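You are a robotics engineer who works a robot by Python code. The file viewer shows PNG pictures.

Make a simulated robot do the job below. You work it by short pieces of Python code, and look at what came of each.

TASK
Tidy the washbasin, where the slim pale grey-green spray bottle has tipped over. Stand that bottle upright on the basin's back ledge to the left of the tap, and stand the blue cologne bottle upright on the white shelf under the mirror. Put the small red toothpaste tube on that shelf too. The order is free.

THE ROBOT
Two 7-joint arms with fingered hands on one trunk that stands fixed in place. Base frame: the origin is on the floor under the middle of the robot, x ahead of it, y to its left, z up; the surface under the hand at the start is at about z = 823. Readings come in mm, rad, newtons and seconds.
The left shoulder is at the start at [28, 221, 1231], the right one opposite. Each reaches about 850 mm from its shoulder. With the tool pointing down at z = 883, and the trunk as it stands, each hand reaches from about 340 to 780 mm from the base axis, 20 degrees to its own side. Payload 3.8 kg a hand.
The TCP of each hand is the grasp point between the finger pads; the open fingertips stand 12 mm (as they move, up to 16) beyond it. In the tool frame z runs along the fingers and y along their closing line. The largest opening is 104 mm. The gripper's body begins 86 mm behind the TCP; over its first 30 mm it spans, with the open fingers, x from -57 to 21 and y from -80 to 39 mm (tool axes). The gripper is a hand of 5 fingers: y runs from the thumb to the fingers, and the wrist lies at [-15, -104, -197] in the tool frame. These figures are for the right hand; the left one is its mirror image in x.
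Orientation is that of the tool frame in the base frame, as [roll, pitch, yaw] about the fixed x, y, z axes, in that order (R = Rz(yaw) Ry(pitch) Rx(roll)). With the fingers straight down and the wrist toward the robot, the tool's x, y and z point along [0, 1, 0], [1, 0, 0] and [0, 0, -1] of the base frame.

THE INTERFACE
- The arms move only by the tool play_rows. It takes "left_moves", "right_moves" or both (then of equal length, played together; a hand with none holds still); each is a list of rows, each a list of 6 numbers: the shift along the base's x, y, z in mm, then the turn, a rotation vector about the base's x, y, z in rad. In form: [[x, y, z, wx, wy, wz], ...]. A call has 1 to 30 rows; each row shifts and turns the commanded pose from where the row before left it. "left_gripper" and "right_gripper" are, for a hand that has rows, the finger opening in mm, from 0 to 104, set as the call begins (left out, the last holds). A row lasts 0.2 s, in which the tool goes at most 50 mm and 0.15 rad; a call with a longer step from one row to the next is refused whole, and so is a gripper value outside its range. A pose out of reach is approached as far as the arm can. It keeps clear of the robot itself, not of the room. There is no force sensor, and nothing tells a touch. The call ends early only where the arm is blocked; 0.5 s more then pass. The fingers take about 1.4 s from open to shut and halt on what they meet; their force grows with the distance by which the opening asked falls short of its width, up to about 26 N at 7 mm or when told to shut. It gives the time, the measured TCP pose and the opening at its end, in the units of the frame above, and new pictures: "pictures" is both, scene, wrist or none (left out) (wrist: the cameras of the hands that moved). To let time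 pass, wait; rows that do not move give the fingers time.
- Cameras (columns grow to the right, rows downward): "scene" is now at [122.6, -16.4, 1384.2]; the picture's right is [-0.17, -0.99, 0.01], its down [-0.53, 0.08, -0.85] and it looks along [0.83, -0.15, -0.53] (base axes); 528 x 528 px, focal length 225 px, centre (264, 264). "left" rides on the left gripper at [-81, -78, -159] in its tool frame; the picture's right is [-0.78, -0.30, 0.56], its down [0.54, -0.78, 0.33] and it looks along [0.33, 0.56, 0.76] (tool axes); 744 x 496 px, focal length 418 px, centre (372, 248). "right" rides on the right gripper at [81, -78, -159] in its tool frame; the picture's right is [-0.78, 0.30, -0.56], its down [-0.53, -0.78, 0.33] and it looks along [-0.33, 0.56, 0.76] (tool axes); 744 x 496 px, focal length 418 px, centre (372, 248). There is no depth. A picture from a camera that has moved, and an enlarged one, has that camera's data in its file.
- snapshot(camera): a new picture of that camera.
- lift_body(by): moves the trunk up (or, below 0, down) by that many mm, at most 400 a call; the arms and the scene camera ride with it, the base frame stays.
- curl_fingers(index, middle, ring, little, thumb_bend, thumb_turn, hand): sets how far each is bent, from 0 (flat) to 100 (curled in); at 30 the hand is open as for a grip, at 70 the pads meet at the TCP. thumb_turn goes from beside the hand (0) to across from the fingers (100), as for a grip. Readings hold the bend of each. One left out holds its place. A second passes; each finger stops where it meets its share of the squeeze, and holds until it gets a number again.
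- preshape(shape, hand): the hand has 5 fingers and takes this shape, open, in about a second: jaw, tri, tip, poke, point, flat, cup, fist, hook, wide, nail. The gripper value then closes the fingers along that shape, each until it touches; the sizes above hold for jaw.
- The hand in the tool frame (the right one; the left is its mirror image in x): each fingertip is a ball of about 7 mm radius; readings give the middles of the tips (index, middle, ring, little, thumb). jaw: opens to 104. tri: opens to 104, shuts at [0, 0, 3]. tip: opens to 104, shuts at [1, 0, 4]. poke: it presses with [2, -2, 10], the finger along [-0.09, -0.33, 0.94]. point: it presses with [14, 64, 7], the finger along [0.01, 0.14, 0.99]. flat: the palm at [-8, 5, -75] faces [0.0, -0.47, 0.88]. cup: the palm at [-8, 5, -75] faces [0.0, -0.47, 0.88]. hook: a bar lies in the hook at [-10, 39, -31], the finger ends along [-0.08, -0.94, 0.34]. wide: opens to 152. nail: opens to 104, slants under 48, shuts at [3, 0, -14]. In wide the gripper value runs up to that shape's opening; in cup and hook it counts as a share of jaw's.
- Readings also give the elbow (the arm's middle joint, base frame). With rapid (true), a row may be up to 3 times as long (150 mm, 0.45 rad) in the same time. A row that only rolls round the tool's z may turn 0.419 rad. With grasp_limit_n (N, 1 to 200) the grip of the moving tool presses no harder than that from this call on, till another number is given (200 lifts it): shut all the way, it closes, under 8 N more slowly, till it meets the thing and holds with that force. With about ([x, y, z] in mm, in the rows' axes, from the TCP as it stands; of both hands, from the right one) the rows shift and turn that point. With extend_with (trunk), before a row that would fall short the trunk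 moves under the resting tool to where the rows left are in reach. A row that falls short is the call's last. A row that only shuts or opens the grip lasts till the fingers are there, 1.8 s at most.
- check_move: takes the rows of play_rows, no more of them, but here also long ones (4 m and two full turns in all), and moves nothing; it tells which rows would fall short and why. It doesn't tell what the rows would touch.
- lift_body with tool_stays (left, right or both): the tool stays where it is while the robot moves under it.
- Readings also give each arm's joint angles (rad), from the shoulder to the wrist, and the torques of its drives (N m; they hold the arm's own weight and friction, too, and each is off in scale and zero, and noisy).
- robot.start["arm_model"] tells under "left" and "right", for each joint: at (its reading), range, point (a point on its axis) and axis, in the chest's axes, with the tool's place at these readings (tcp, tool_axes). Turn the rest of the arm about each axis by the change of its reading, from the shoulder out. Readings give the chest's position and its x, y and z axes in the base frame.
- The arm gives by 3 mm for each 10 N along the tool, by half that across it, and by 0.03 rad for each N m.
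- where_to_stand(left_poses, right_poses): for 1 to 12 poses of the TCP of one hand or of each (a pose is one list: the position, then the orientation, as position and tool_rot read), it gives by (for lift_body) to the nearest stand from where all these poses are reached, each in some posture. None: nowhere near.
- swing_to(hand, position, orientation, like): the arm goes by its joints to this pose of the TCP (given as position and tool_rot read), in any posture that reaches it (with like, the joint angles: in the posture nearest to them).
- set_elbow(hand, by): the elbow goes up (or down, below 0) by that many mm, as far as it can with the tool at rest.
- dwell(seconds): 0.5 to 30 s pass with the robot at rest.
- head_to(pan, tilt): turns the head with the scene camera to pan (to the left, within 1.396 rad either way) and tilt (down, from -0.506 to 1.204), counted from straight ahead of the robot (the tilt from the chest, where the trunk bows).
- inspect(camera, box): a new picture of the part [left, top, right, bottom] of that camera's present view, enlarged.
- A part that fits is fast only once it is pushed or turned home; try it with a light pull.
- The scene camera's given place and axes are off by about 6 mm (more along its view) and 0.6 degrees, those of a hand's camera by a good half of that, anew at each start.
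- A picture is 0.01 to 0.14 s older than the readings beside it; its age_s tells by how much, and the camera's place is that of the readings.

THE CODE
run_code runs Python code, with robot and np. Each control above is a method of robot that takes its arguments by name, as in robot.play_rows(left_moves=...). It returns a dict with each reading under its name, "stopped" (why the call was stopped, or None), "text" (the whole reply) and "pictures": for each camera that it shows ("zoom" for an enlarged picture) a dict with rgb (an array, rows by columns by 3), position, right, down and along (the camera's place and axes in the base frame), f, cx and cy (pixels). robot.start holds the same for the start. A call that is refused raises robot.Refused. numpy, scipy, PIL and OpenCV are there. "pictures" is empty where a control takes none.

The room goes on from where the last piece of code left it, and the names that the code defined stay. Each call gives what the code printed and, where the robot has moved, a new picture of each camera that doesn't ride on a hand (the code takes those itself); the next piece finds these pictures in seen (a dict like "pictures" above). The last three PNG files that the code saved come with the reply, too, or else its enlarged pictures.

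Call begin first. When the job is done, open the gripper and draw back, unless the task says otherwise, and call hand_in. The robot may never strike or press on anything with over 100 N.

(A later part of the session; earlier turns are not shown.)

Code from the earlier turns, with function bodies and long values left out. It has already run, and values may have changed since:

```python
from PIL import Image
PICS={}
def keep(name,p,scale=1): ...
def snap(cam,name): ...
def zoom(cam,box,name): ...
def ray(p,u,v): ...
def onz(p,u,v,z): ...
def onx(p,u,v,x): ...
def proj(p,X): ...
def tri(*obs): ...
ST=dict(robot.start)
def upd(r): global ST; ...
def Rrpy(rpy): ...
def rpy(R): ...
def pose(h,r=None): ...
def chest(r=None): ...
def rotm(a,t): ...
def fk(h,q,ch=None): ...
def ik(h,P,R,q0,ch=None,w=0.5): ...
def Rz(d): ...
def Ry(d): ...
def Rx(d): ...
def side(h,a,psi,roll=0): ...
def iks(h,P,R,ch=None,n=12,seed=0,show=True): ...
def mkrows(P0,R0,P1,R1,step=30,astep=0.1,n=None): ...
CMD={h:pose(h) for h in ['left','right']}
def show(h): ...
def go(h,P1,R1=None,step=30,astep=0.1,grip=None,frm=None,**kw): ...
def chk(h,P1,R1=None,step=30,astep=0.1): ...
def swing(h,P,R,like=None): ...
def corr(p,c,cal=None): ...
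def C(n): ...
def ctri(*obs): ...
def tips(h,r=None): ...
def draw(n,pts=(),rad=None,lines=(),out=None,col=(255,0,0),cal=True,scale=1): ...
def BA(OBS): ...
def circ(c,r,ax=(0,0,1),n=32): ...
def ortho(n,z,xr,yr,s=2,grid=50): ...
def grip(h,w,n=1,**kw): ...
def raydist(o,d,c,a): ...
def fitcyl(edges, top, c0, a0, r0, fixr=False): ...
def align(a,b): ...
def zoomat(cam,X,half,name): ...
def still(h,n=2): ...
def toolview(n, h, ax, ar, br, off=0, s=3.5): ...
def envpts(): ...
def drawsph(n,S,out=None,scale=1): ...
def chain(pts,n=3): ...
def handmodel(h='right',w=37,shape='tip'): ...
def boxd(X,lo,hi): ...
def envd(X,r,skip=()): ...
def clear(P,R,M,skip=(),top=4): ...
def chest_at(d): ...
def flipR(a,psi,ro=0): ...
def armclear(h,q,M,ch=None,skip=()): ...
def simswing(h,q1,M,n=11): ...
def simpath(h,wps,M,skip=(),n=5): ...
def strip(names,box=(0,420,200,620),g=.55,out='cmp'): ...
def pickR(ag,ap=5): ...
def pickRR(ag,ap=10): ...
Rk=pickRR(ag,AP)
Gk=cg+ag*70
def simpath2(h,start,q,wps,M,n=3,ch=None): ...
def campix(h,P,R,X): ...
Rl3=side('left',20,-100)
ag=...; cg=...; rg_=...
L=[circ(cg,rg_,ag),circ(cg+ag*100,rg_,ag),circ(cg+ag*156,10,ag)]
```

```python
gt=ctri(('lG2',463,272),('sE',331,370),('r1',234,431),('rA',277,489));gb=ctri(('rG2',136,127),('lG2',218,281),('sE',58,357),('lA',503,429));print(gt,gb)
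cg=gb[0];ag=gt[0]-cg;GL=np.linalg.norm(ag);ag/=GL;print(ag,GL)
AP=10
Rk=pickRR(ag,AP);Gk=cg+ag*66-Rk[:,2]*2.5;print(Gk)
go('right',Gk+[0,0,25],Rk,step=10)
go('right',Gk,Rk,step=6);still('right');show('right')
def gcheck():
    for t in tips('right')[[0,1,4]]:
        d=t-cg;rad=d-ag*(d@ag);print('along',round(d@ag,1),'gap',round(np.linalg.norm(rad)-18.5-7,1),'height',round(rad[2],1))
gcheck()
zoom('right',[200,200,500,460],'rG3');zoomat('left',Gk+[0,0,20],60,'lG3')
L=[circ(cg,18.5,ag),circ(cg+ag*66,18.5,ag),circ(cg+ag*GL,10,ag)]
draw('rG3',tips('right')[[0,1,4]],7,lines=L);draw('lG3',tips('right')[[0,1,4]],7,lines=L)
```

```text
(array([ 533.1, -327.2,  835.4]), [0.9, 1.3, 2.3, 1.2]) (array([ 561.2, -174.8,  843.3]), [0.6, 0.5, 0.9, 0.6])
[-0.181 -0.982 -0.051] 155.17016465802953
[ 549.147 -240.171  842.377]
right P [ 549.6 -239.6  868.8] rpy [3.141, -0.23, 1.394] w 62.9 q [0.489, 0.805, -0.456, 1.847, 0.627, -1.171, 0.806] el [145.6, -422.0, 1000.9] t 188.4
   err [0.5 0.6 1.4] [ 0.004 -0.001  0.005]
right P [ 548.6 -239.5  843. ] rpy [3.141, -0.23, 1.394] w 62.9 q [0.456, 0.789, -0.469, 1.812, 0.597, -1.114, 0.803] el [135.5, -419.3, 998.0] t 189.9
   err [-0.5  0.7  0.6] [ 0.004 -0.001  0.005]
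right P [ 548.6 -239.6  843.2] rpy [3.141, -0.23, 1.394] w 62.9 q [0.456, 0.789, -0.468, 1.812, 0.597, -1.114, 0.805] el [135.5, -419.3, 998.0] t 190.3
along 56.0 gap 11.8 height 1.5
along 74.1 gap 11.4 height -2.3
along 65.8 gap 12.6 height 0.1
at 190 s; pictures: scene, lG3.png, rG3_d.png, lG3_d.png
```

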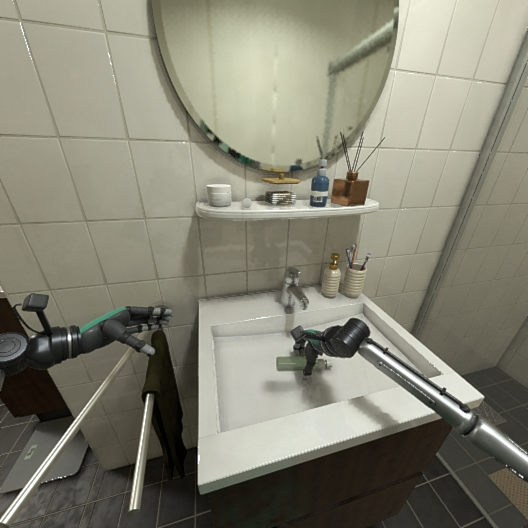

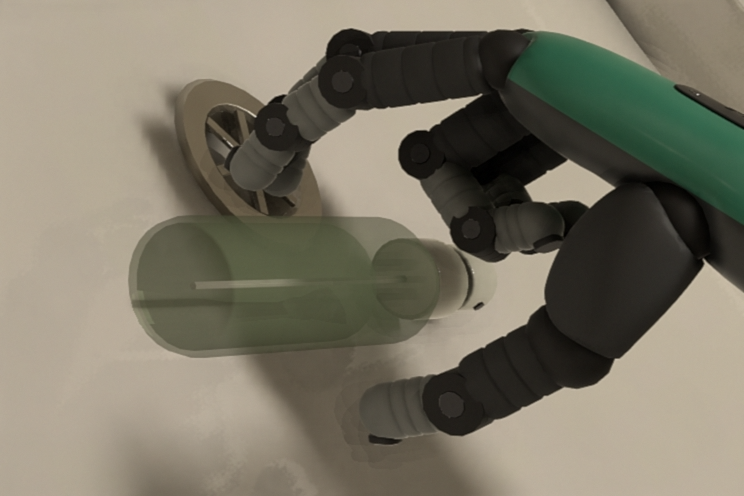

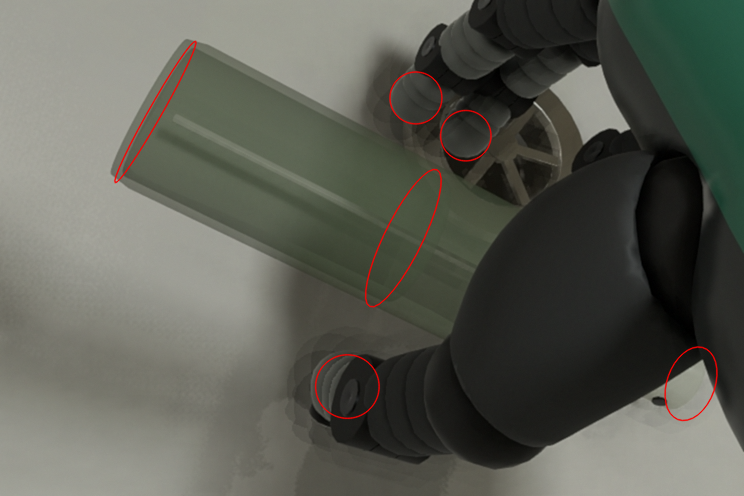

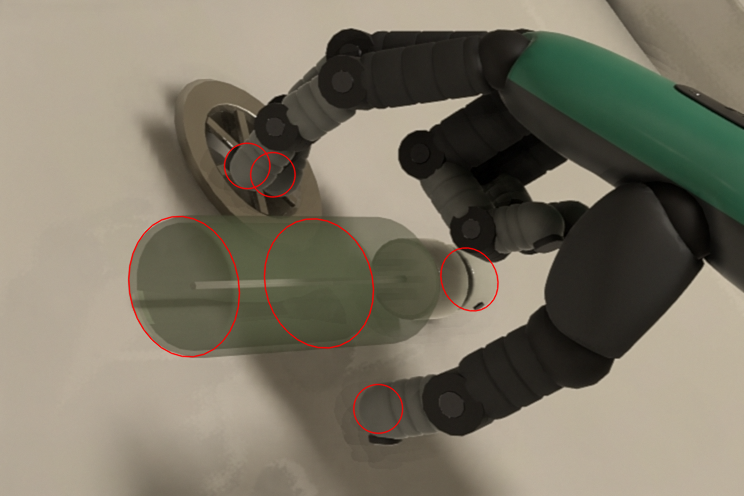

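```python
go('right',Gk+[0,0,-2],Rk,step=2)
grip('right',44);grip('right',0,grasp_limit_n=14);gcheck()
zoom('right',[200,200,500,460],'rH1')
go('right',CMD['right'][0]+[0,0,10],Rk,step=3);print(ST['right_fingertips'])
zoom('right',[200,200,500,460],'rH2');zoomat('left',Gk+[0,0,20],60,'lH2')
strip(['rG3','rH1','rH2'],box=(0,496,60,560),g=.8)
```

```text
right P [ 548.6 -241.4  841.2] rpy [-3.141, -0.23, 1.391] w 62.9 q [0.456, 0.787, -0.469, 1.806, 0.595, -1.108, 0.803] el [140.7, -419.0, 995.8] t 190.9
   err [-0.5 -1.2  0.8] [ 0.005 -0.     0.003]
right tri w 42.6 bend [53.0, 54.0, 95.0, 96.0, 54.0, 100.0] 
   tips [[9.5, 29.3, 4.3], [-9.5, 29.2, 4.8], [-24.9, -7.0, -55.5], [-35.8, -8.2, -62.1], [0.1, -30.1, 3.4]]
right tri w 32.4 bend [57.0, 57.0, 97.0, 97.0, 58.0, 100.0] 
   tips [[8.8, 23.8, 4.1], [-7.7, 23.5, 3.3], [-24.9, -7.4, -58.2], [-35.7, -7.4, -64.1], [0.3, -23.8, 3.0]]
along 58.2 gap -2.2 height -1.2
along 74.5 gap -2.2 height -3.4
along 66.9 gap -1.2 height -1.6
right P [ 548.8 -240.3  850.4] rpy [3.142, -0.231, 1.391] w 30.4 q [0.468, 0.791, -0.464, 1.819, 0.606, -1.131, 0.803] el [142.1, -419.5, 998.4] t 194.4
   err [-0.3 -0.1  0. ] [ 0.006 -0.001  0.003]
[[8.8, 23.8, 4.1], [-9.0, 24.3, 4.1], [-25.1, -5.0, -65.4], [-36.9, -6.6, -69.4], [0.3, -23.8, 3.0]]
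at 194 s; pictures: scene, rH2.png, lH2.png, cmp.png
```

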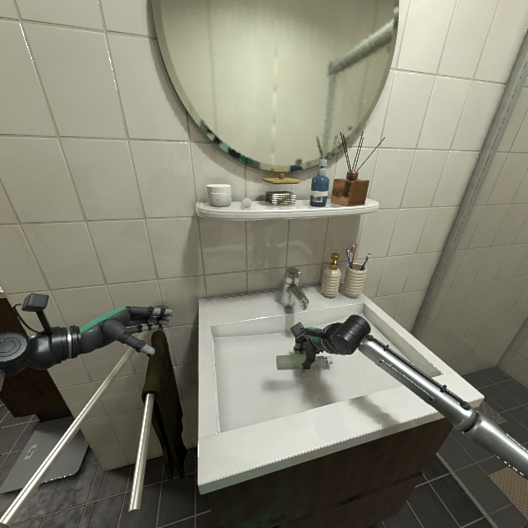

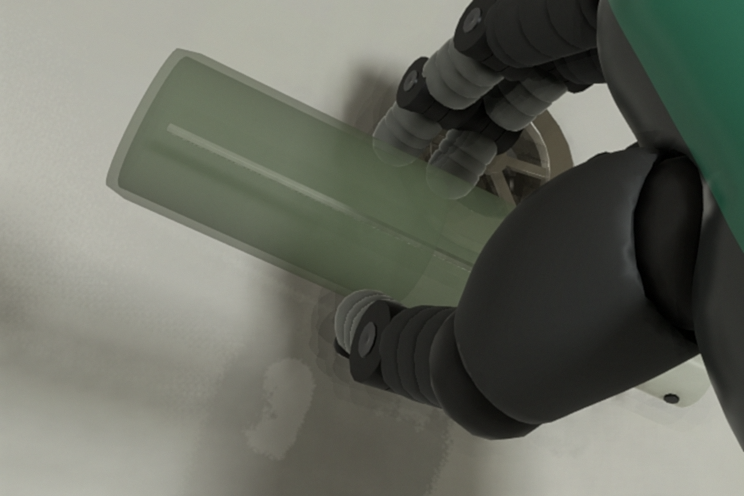

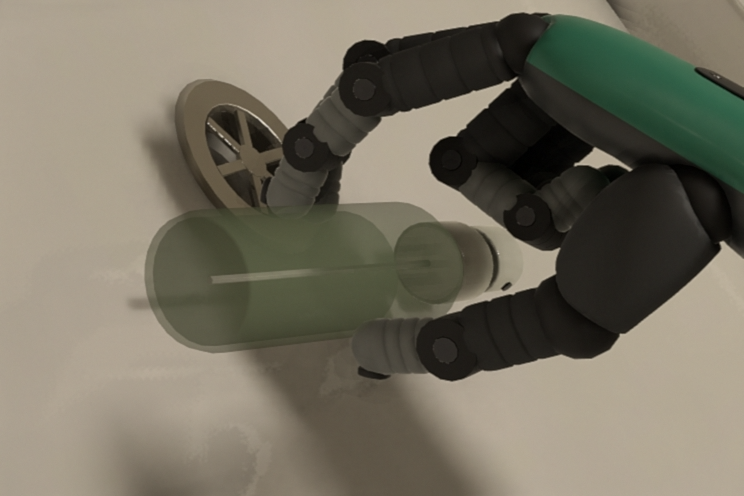

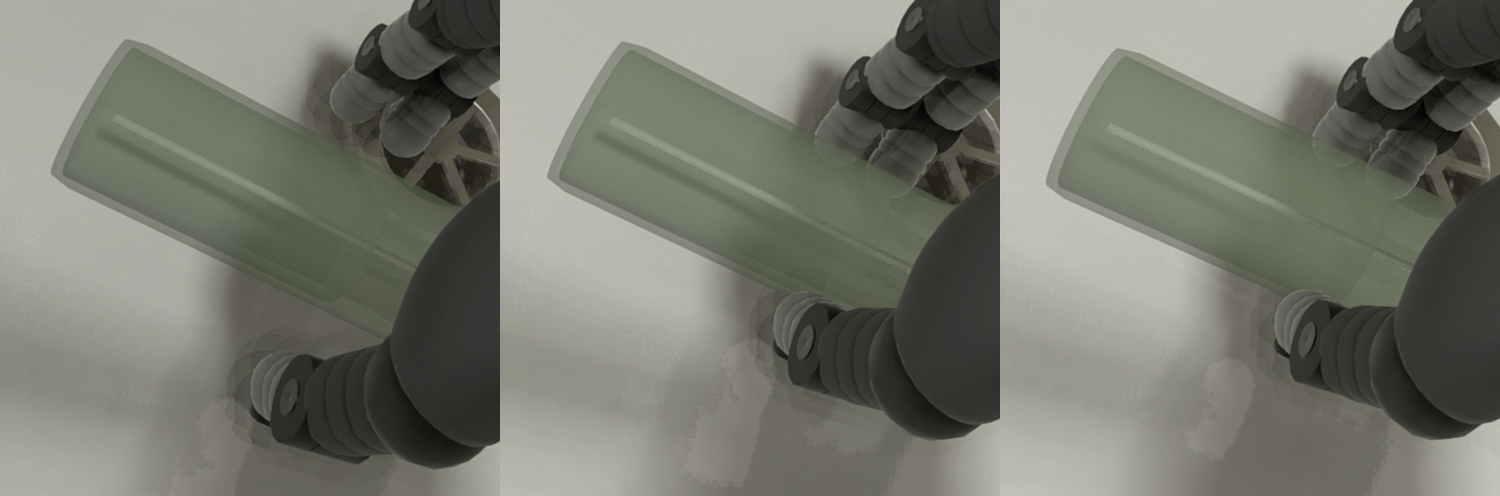

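```python
P,R=pose('right');bt=R.T@(cg+[0,0,9.5]-P);at=R.T@ag;print(bt,at)
n_,X_,r_=handmodel('right',33,'tri')
MB=(n_+['bottle']*8,np.vstack([X_]+[bt+at*s for s in np.linspace(18,145,8)]),np.r_[r_,[19]*6,13,11])
Rpl=flipR(AP,-20)
W=[([535,-225,1000],Rk),([610,-140,1040],Rpl)]
simpath('right',W+[([770,-120,985],Rpl),([770,-120,962],Rpl)],MB,n=3)
rows=[];P0,R0=CMD['right']
for P1,R1 in W:
    rows+=mkrows(P0,R0,P1,R1,step=25,astep=0.11);P0,R0=np.array(P1,float),R1
print(len(rows),robot.check_move(right_moves=rows[:30])['text'])
```

```text
[65.44   0.492 12.926] [-0.984 -0.003 -0.179]
[ 544. -235.  900.] e=0 [ 0.52  0.82 -0.44  1.91  0.65 -1.26  0.83] el [ 150. -425. 1009.] [(40.0, 'spout3', 'middle'), (46.0, 'spout2', 'middle')] (134, 'front', 4)
[ 540. -230.  950.] e=0 [ 0.6   0.83 -0.41  1.97  0.7  -1.38  0.84] el [ 163. -427. 1021.] [(43.5, 'spout3', 'middle'), (46.2, 'spout2', 'middle')] (141, 'front', 0)
[ 535. -225. 1000.] e=0 [ 0.71  0.82 -0.39  2.    0.76 -1.51  0.86] el [ 181. -426. 1034.] [(64.1, 'spout3', 'middle'), (66.9, 'spout2', 'middle')] (136, 'front', 0)
[ 560. -197. 1013.] e=0 [ 0.82  0.81 -0.66  2.09  0.43 -1.38  0.51] el [ 198. -421. 1044.] [(65.2, 'spout3', 'bottle'), (68.5, 'spout2', 'bottle')] (131, 'front', 0)
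[ 585. -168. 1027.] e=0 [ 0.88  0.85 -0.88  2.12  0.12 -1.12  0.16] el [ 200. -424. 1052.] [(90.4, 'lever', 'bottle'), (92.0, 'spout3', 'bottle')] (136, 'front', 0)
[ 610. -140. 1040.] e=0 [ 0.95  0.91 -1.07  2.06 -0.1  -0.75 -0.2 ] el [ 198. -436. 1068.] [(72.4, 'front', 'cam'), (99.5, 'shelf', 'bottle')] (150, 'front', 0)
[ 663. -133. 1022.] e=0 [ 1.    0.78 -1.09  1.82 -0.11 -0.64 -0.22] el [ 224. -408. 1058.] [(70.2, 'ledge', 'bottle'), (74.8, 'front', 'cam')] (127, 'front', 0)
[ 717. -127. 1003.] e=0 [ 1.05  0.64 -1.11  1.55 -0.13 -0.51 -0.23] el [ 250. -373. 1053.] [(43.6, 'ledge', 'bottle'), (93.4, 'tap', 'thumb')] (110, 'front', 0)
[ 770. -120.  985.] e=0 [ 1.11  0.47 -1.11  1.22 -0.16 -0.36 -0.23] el [ 277. -329. 1054.] [(25.3, 'ledge', 'bottle'), (56.7, 'wall', 'bottle')] (100, 'front', 0)
[ 770. -120.  977.] e=0 [ 1.09  0.46 -1.1   1.21 -0.19 -0.35 -0.22] el [ 275. -326. 1049.] [(17.6, 'ledge', 'bottle'), (56.7, 'wall', 'bottle')] (96, 'front', 0)
[ 770. -120.  970.] e=0 [ 1.07  0.45 -1.08  1.19 -0.22 -0.33 -0.21] el [ 273. -323. 1044.] [(10.0, 'ledge', 'bottle'), (56.7, 'wall', 'bottle')] (92, 'front', 0)
[ 770. -120.  962.] e=0 [ 1.05  0.43 -1.06  1.18 -0.25 -0.32 -0.2 ] el [ 272. -320. 1039.] [(2.3, 'ledge', 'bottle'), (56.7, 'wall', 'bottle')] (89, 'front', 0)
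26 every row is in reach
right fingertips at the last pose, as now bent (base frame): [[620.0, -117.0, 1031.0], [622.0, -118.0, 1048.0], [551.0, -123.0, 1076.0], [548.0, -123.0, 1089.0], [604.0, -163.0, 1040.0]]
at 194 s; pictures: scene
```

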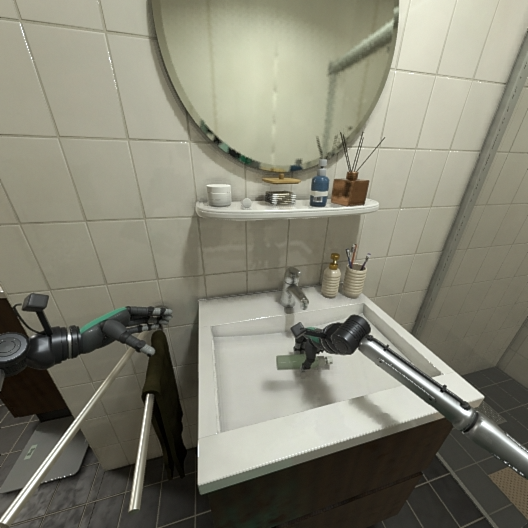

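```python
upd(robot.play_rows(right_moves=rows));CMD['right']=(P0,R0);show('right')
if not ST['stopped']:
    go('right',[768,-120,985],Rpl,step=25)
    print(ST['right_fingertips'])
    zoom('right',[200,200,500,460],'rI1');zoomat('left',[770,-120,985],95,'lI1');zoomat('scene',[770,-120,985],48,'sI1')
```

```text
right P [ 610.  -138.7 1040.6] rpy [-3.136, 1.398, 2.798] w 30.4 q [0.956, 0.913, -1.079, 2.058, -0.098, -0.75, -0.197] el [198.4, -435.2, 1069.5] t 200.0
right P [ 768.4 -117.3  984.4] rpy [3.135, 1.394, 2.785] w 31.5 q [1.105, 0.468, -1.119, 1.23, -0.175, -0.368, -0.216] el [273.3, -329.5, 1055.2] t 201.9
   err [ 0.4  2.7 -0.6] [ 0.002  0.002 -0.001]
[[9.3, 22.3, 3.2], [-9.0, 24.3, 4.1], [-25.0, -3.6, -64.7], [-36.9, -6.6, -69.4], [-0.7, -23.3, 2.5]]
at 202 s; pictures: scene, rI1.png, lI1.png, sI1.png
```

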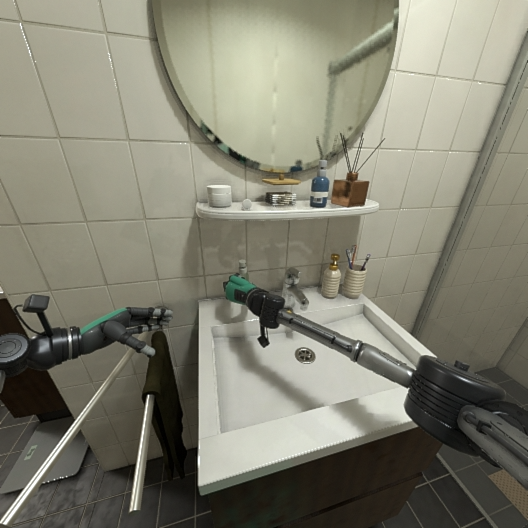

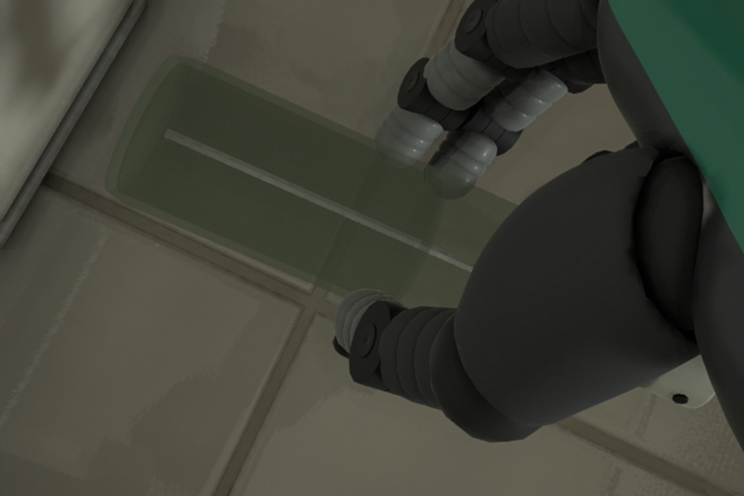

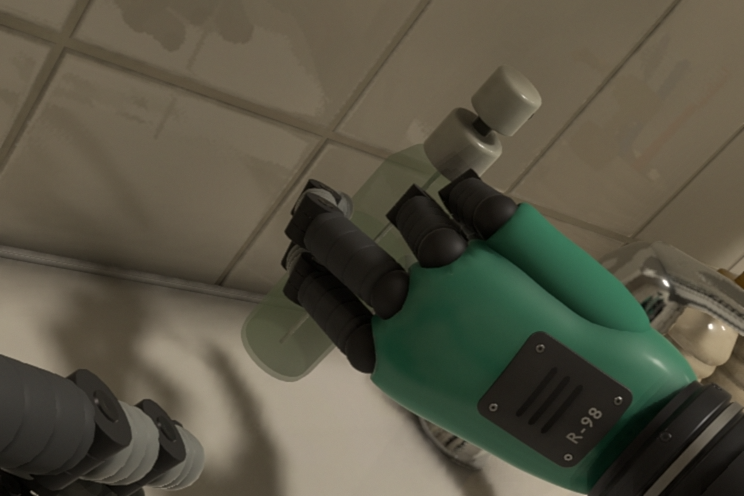

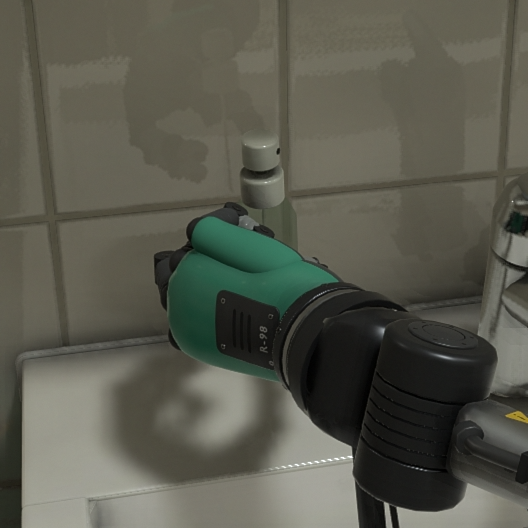

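```python
P,R=pose('right');print('expected',P+R@bt,P+R@(bt+at*GL))
b_=ctri(('rI1',140,121),('lI1',279,347));t_=ctri(('lI1',519,86),('sI1',260,138));print(b_,t_)
c2,a2,r2=fitcyl([('rI1',195,58),('rI1',280,94),('rI1',365,134),('rI1',500,198),('rI1',122,200),('rI1',230,251),('rI1',325,294),('lI1',250,313),('lI1',275,285),('lI1',360,190),('lI1',385,160),('lI1',308,373),('lI1',332,348),('sI1',297,225)],[('rI1',140,121),('lI1',279,347)],b_[0],[0,0,1],18.7)
a3=t_[0]-b_[0];print(a3/np.linalg.norm(a3),np.linalg.norm(a3))
L=[circ(c2,18.7,a2),circ(c2+a2*100,18.7,a2),circ(c2+a2*GL,10,a2)]
draw('rI1',lines=L);draw('lI1',lines=L);draw('sI1',lines=L)
```

```text
expected [ 769.737 -117.182  917.707] [ 769.059 -117.557 1072.875]
(array([ 777.7, -123.2,  918.5]), [0.8, 0.8]) (array([ 764.9, -117.4, 1069. ]), [0.2, 0.2])
c [ 778.3 -122.6  918.5] a [-0.097  0.038  0.995] r 19.0 res [-0.   0.6  0.4  0.  -0.5  0.3  0.7 -0.1 -0.1 -0.3  0.2 -0.5 -0.8 -0. ] [0.1 0.8 0.2 0.9 0.1 0.9]
[-0.085  0.038  0.996] 151.15465589918162
at 202 s; pictures: rI1_d.png, lI1_d.png, sI1_d.png
```

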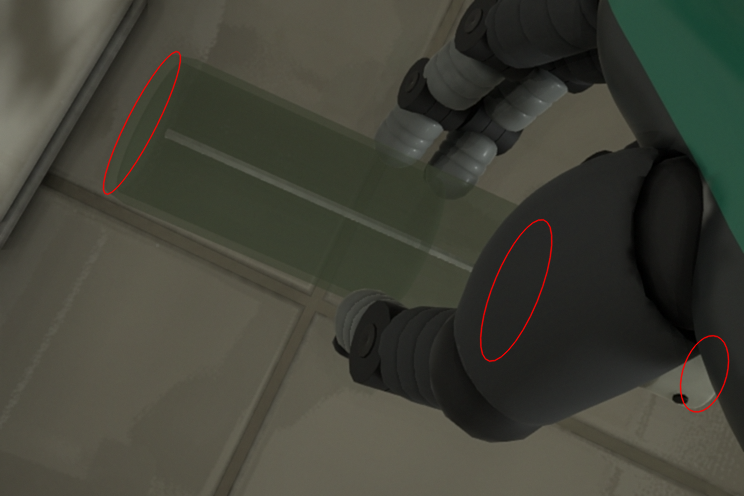

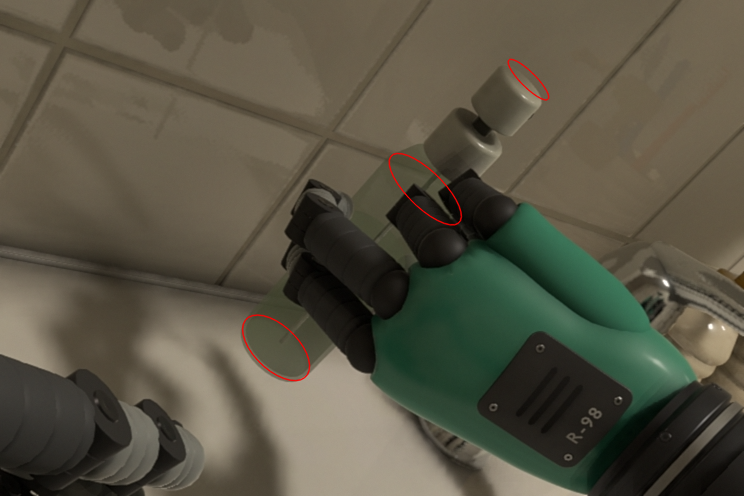

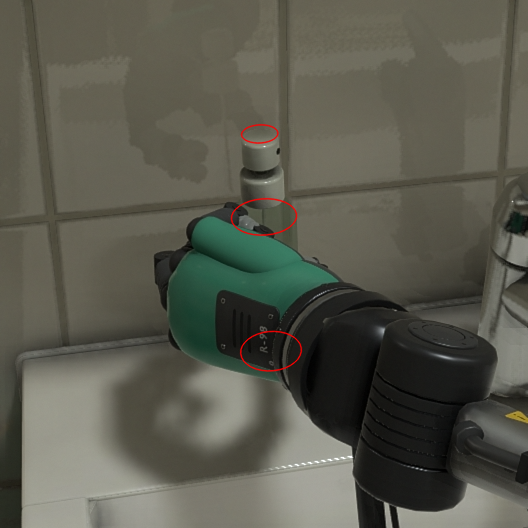

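```python
a2=np.array([-0.09,0.038,0.995]);a2/=np.linalg.norm(a2)
P,R=pose('right');bt=R.T@(c2-a2*1.5-P);at=R.T@a2
Rp=align(a2,[0,0,1])@R;Bg=np.array([772,-122,891.5]);Pp=Bg-Rp@bt;print(Pp)
go('right',Pp+[0,0,18],Rp,step=5,astep=0.03)
go('right',Pp+[0,0,6],Rp,step=4)
zoom('right',[200,200,500,460],'rI2');zoomat('left',[770,-120,970],85,'lI2');zoomat('scene',[770,-120,975],44,'sI2')
P,R=pose('right');B=P+R@bt;A=R@at;print(B,A)
L=[circ(B+A*1.5,18.7,A),circ(B+A*100,18.7,A),circ(B+A*153,10,A)]
draw('rI2',lines=L);draw('lI2',lines=L);draw('sI2',lines=L)
```

```text
[ 768.057 -119.243  959.656]
right P [ 768.2 -117.   976.4] rpy [3.134, 1.298, 2.783] w 31.5 q [1.185, 0.487, -1.218, 1.216, 0.037, -0.386, -0.257] el [283.2, -331.9, 1073.5] t 203.1
   err [ 0.1  2.2 -1.3] [-0.004 -0.    -0.001]
right P [ 767.8 -118.7  965.9] rpy [3.127, 1.297, 2.777] w 31.5 q [1.155, 0.475, -1.197, 1.199, -0.003, -0.37, -0.244] el [284.7, -331.1, 1064.4] t 204.1
   err [-0.3  0.5  0.2] [-0.002 -0.    -0.   ]
[ 771.745 -121.606  897.75 ] [-0.     0.002  1.   ]
at 204 s; pictures: scene, rI2_d.png, lI2_d.png, sI2_d.png
```

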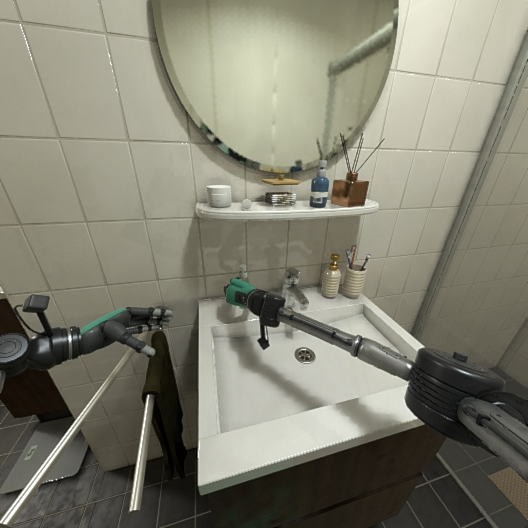

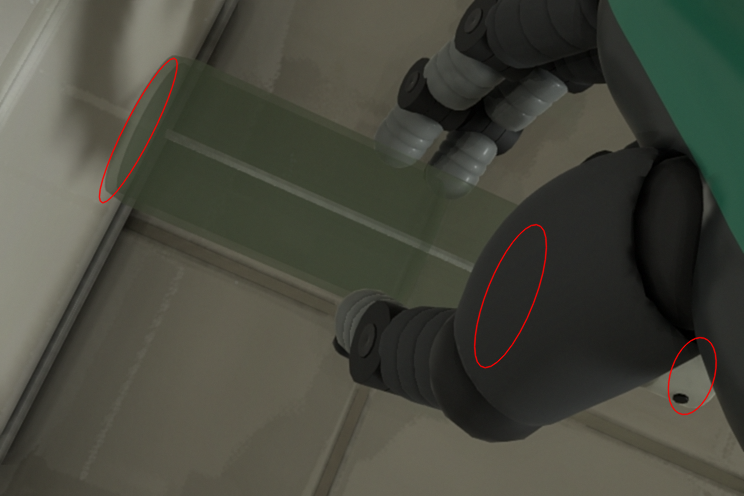

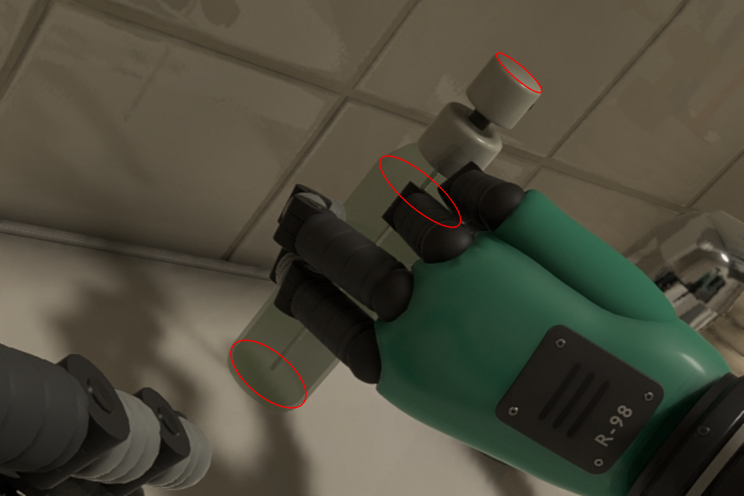

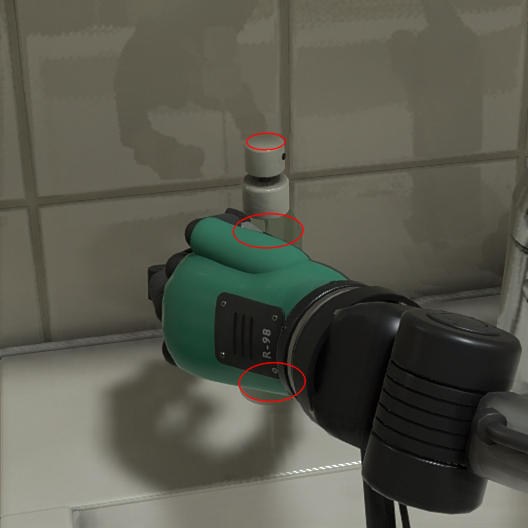

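```python
still('right');t0=np.array(ST['right_joint torques']);print(t0)
for dz in [2,0,-2,-3.5,-5,-6.5]:
    go('right',Pp+[0,0,dz],Rp,step=2);still('right',1);t=np.array(ST['right_joint torques']);print(dz,ST['right_position'],(t-t0).round(2))
    if np.linalg.norm((t-t0)[4:6])>0.35 and abs((t-t0)[0])>0.8: break
zoom('right',[200,200,500,460],'rI3');zoomat('left',[770,-120,970],85,'lI3')
strip(['rI2','rI3'],box=(0,496,0,744),g=.7)
```

```text
[18.59 -0.05  6.36  3.86 -0.24  0.51 -0.08]
right P [ 766.7 -118.   961.7] rpy [3.134, 1.297, 2.783] w 31.5 q [1.145, 0.471, -1.192, 1.196, -0.017, -0.367, -0.241] el [278.3, -328.1, 1060.9] t 205.5
   err [-1.4  1.2  0. ] [-0.004  0.001 -0.001]
2 [767.1, -118.0, 961.6] [-0.14 -0.62  0.07  0.01 -0.01  0.    0.01]
right P [ 767.  -117.6  960.9] rpy [3.135, 1.3, 2.787] w 31.5 q [1.141, 0.468, -1.189, 1.192, -0.024, -0.363, -0.239] el [278.7, -327.0, 1061.1] t 206.3
   err [-1.1  1.6  1.2] [-0.005 -0.002  0.002]
0 [767.0, -117.6, 960.8] [-0.68 -0.64  0.03 -0.01  0.01  0.01  0.01]
right P [ 767.7 -117.6  959.7] rpy [3.135, 1.3, 2.787] w 31.5 q [1.138, 0.464, -1.185, 1.185, -0.03, -0.36, -0.237] el [278.3, -327.3, 1061.8] t 207.1
   err [-0.4  1.6  2. ] [-0.005 -0.002  0.002]
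-2 [767.6, -117.6, 959.6] [-1.83 -0.54 -0.55 -0.27  0.12 -0.07  0.06]
right P [ 767.3 -117.5  958.6] rpy [3.129, 1.3, 2.781] w 31.6 q [1.134, 0.461, -1.182, 1.18, -0.035, -0.354, -0.236] el [277.5, -326.9, 1056.8] t 207.9
   err [-0.8  1.7  2.4] [-0.004 -0.003  0.002]
-3.5 [767.2, -117.6, 958.5] [-3.85  0.11 -1.52 -0.59  0.36 -0.31  0.14]
at 208 s; pictures: scene, rI3.png, lI3.png, cmp.png
```

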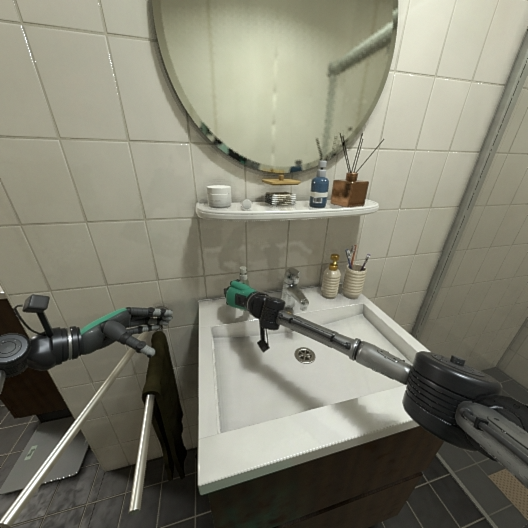

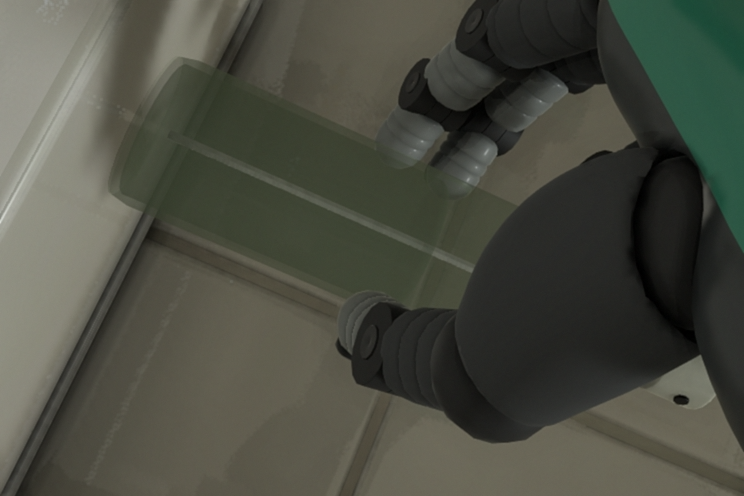

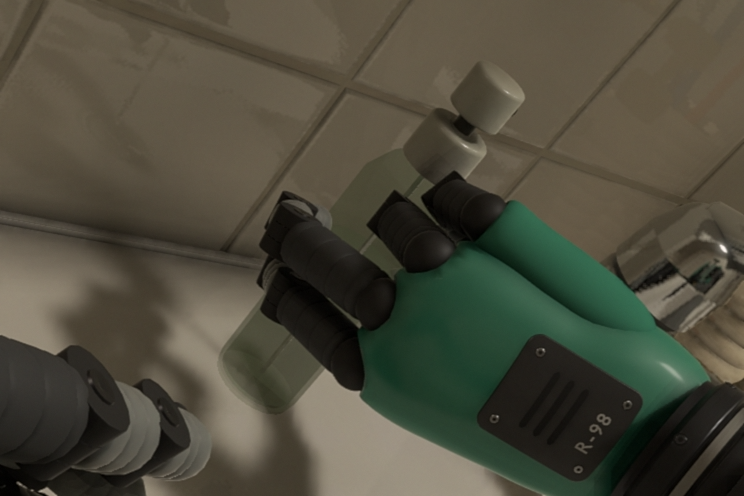

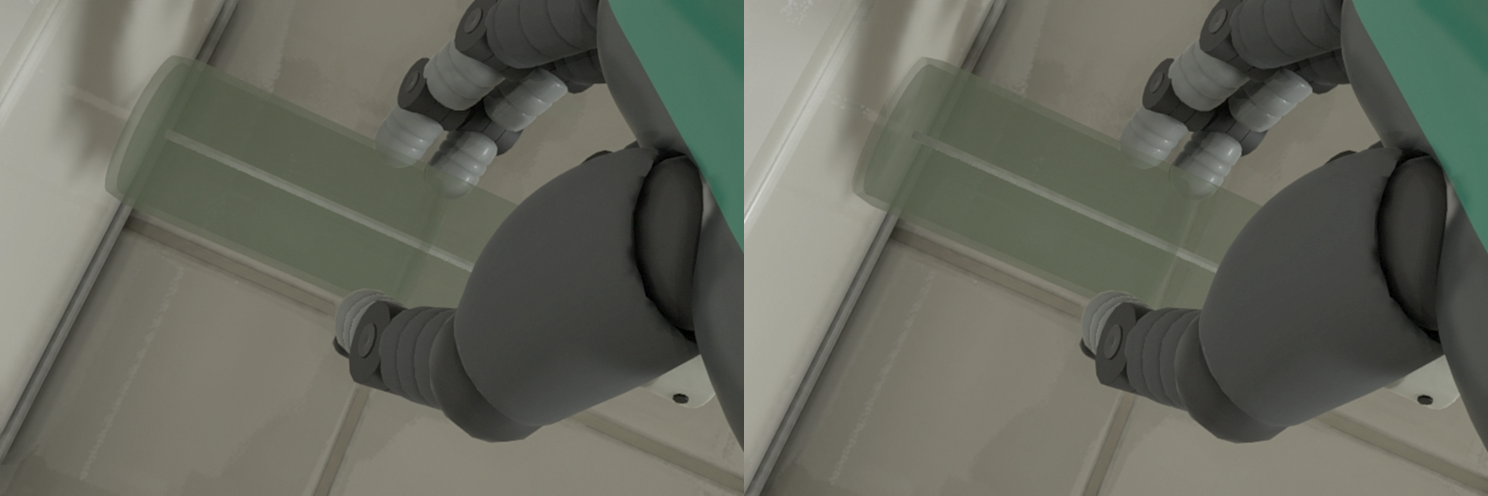

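```python
go('right',Pp+[0,0,-2.5],Rp,step=1)
grip('right',36,n=2);grip('right',44,n=2);grip('right',64,n=2)
zoom('right',[200,200,500,460],'rI4');zoomat('left',[770,-120,970],85,'lI4')
```

```text
right P [ 767.1 -117.5  958.6] rpy [3.115, 1.298, 2.765] w 31.6 q [1.134, 0.463, -1.182, 1.18, -0.035, -0.354, -0.236] el [277.5, -326.9, 1056.8] t 208.6
   err [-1.   1.7  1.4] [ 0.    -0.002 -0.001]
right tri w 35.7 bend [56.0, 56.0, 100.0, 100.0, 56.0, 100.0] 
   tips [[8.4, 25.7, 3.9], [-9.1, 25.0, 4.1], [-25.0, -3.6, -64.7], [-36.9, -6.6, -69.4], [-0.1, -25.9, 2.8]]
right tri w 43.3 bend [53.0, 53.0, 96.0, 96.0, 53.0, 100.0] 
   tips [[8.7, 28.7, 3.8], [-9.0, 28.4, 4.3], [-24.8, -8.3, -56.0], [-37.2, -8.0, -61.9], [0.1, -30.2, 3.7]]
right tri w 63.5 bend [45.0, 46.0, 95.0, 96.0, 46.0, 100.0] 
   tips [[9.2, 38.4, 3.6], [-8.2, 38.6, 3.5], [-25.3, -6.7, -55.3], [-36.5, -9.1, -61.7], [-1.5, -39.7, 3.7]]
at 212 s; pictures: scene, rI4.png, lI4.png
```

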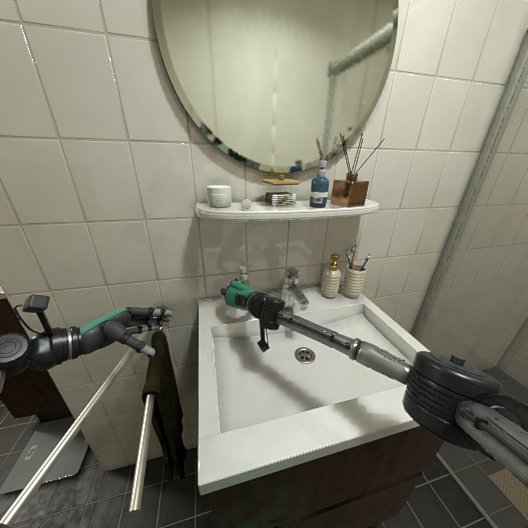

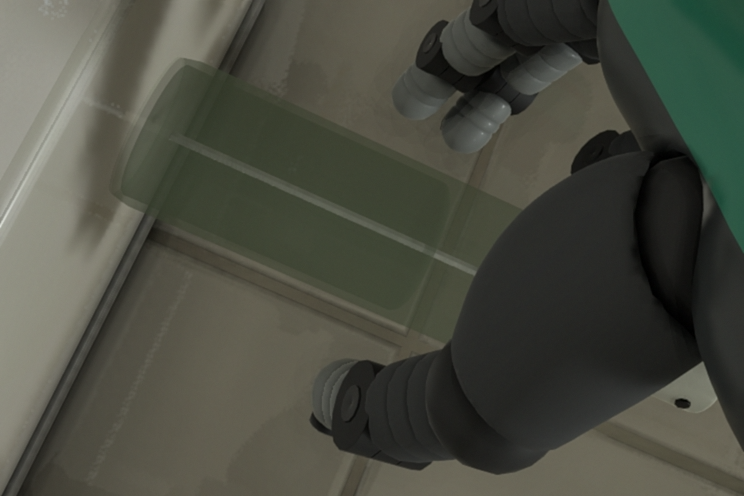

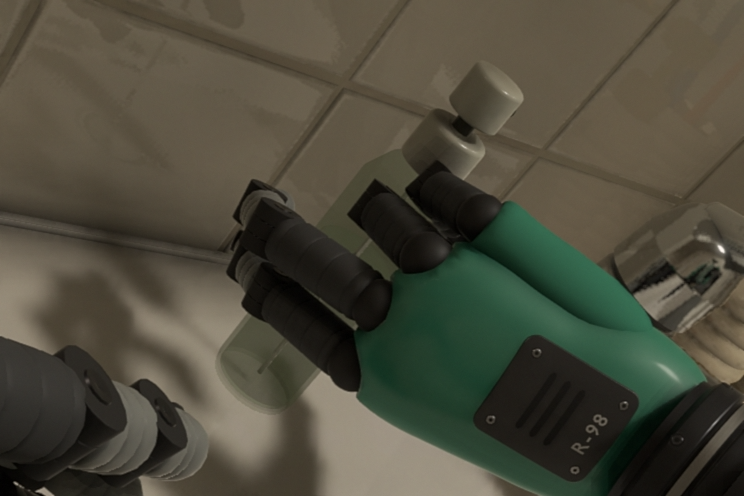

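```python
P0=CMD['right'][0]
go('right',P0-Rp[:,2]*60,Rp,step=10)
go('right',P0-Rp[:,2]*140+[0,0,50],Rp,step=20)
Rend=flipR(35,-10)
simpath('right',[([520,-330,1130],Rend)],handmodel('right',64,'tri'),n=4)
chk('right',[520,-330,1130],Rend)
```

```text
right P [713.4 -97.7 972.8] rpy [3.138, 1.298, 2.787] w 63.5 q [1.061, 0.569, -1.157, 1.499, -0.059, -0.55, -0.223] el [259.9, -355.6, 1048.3] t 213.5
   err [-0.4  1.8 -0.6] [-0.005  0.    -0.001]
right P [ 640.   -72.9 1043.3] rpy [3.138, 1.298, 2.787] w 63.5 q [1.112, 0.67, -1.157, 1.878, 0.051, -0.852, -0.258] el [252.4, -381.2, 1070.2] t 215.1
   err [-1.4  0.3 -1.8] [-0.005  0.    -0.001]
[ 611. -137. 1066.] e=0 [ 1.16  0.95 -1.12  2.04  0.36 -0.77 -0.33] el [ 211. -443. 1108.] [(107.2, 'lever', 'thumb'), (114.5, 'spout3', 'thumb')] (176, 'front', 0)
[ 581. -202. 1088.] e=0 [ 1.23  1.23 -1.1   2.14  0.75 -0.64 -0.52] el [ 155. -487. 1149.] [(101.2, 'lever', 'thumb'), (108.6, 'spout3', 'thumb')] (241, 'front', 0)
[ 550. -266. 1109.] e=0 [ 1.26  1.47 -1.05  2.14  1.31 -0.56 -0.92] el [  94. -509. 1181.] [(121.3, 'lever', 'middle'), (131.0, 'spout3', 'index')] (276, 'shelf', 9)
[ 520. -330. 1130.] e=0 [ 1.34  1.65 -1.05  2.06  1.89 -0.64 -1.41] el [  45. -514. 1203.] [(153.5, 'lever', 'middle'), (156.4, 'shelf', 'middle')] (295, 'shelf', 9)
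every row is in reach
right fingertips at the last pose, as now bent (base frame): [[525.0, -290.0, 1120.0], [535.0, -292.0, 1135.0], [488.0, -330.0, 1182.0], [489.0, -332.0, 1196.0], [516.0, -369.0, 1129.0]]
at 215 s; pictures: scene
```

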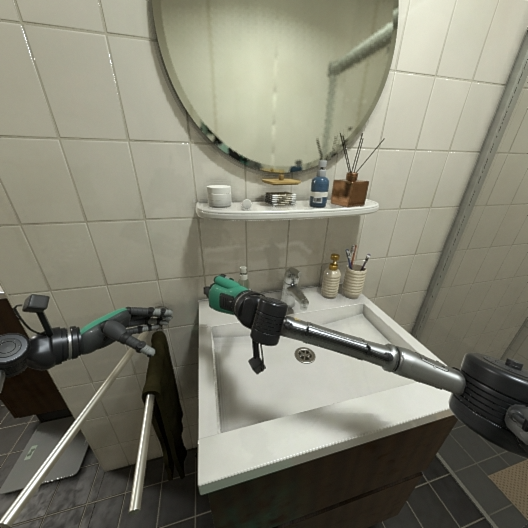

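```python
Rend=flipR(45,-5)
go('right',[490,-370,1110],Rend,step=30)
upd(robot.preshape(shape='jaw',hand='right'));grip('right',104)
go('left',[520,200,1120],side('left',25,-70))
upd(robot.lift_body(by=40));upd(robot.head_to(pan=-0.169,tilt=0.501));upd(robot.dwell(seconds=3))
zoom('scene',[205,80,425,300],'sEnd');zoom('scene',[215,215,400,400],'sEnd2')
Image.fromarray(np.hstack([PICS['s2']['rgb'],PICS['sEnd']['rgb']])).save('cmp.png')
snap('left','lEnd')
```

```text
right P [ 490.8 -367.9 1110.5] rpy [3.14, 0.791, 3.057] w 63.5 q [1.3, 1.705, -1.028, 1.934, 2.203, -0.871, -1.672] el [31.7, -510.9, 1208.2] t 218.1
   err [0.8 2.1 0.5] [ 0.001 -0.006  0.004]
right jaw w 97.3 bend [31.0, 30.0, 30.0, 32.0, 34.0, 98.0] 
   tips [[6.0, 57.5, 2.8], [-10.8, 58.8, 3.7], [-27.0, 60.3, -0.6], [-43.3, 55.0, -18.4], [-0.6, -59.0, 1.8]]
left P [ 520.8  199.2 1120.3] rpy [-3.136, 1.137, 1.931] w 103.6 q [0.321, 0.693, 0.14, 2.182, 1.068, -1.1, 1.192] el [114.7, 409.3, 978.7] t 221.4
   err [ 0.8 -0.8  0.3] [-0.003  0.001  0.006]
at 230 s; pictures: scene, sEnd2.png, cmp.png, lEnd.png
```

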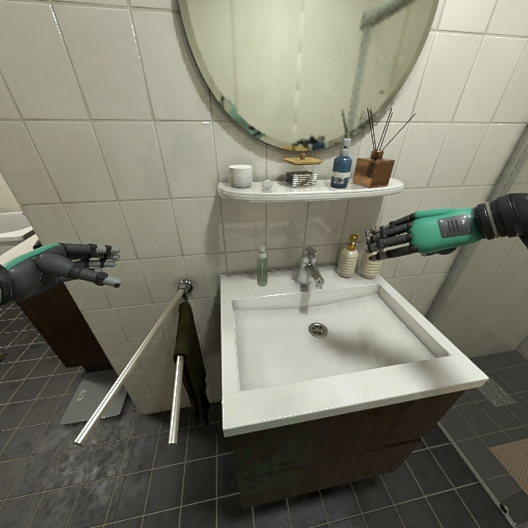

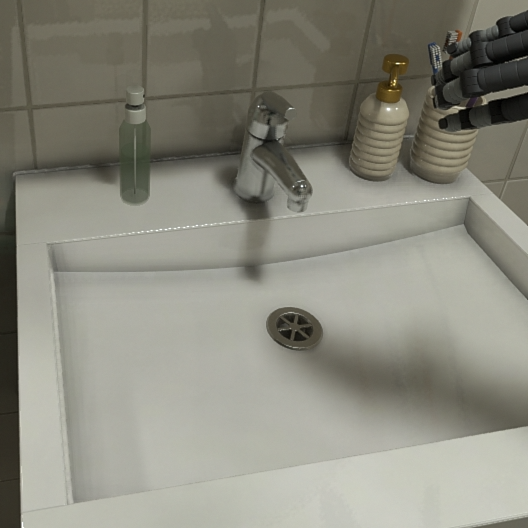

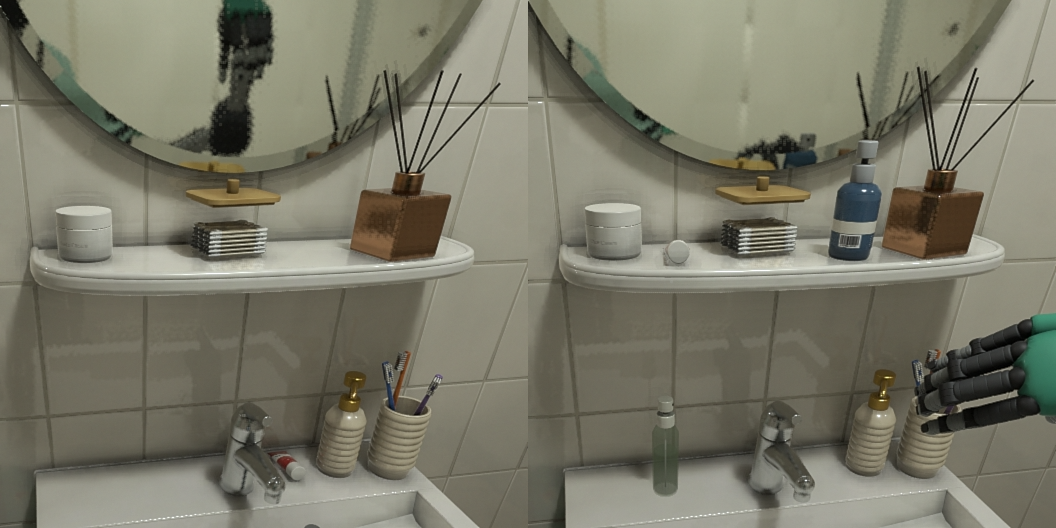

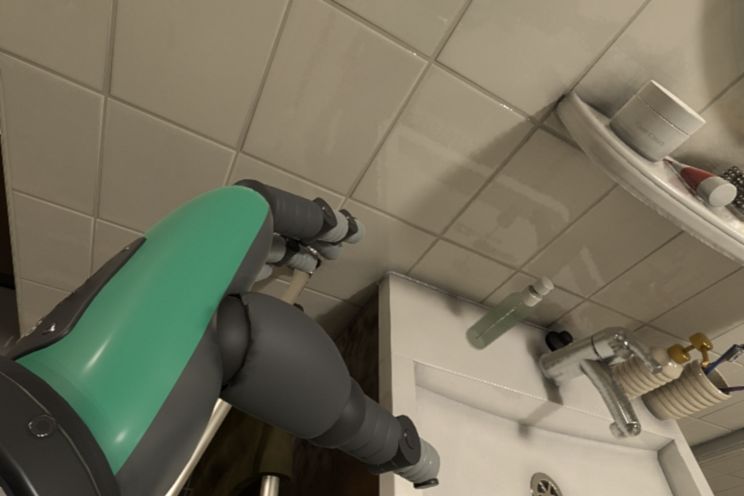

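Request:
hand_in()

```text
Handed in.
```

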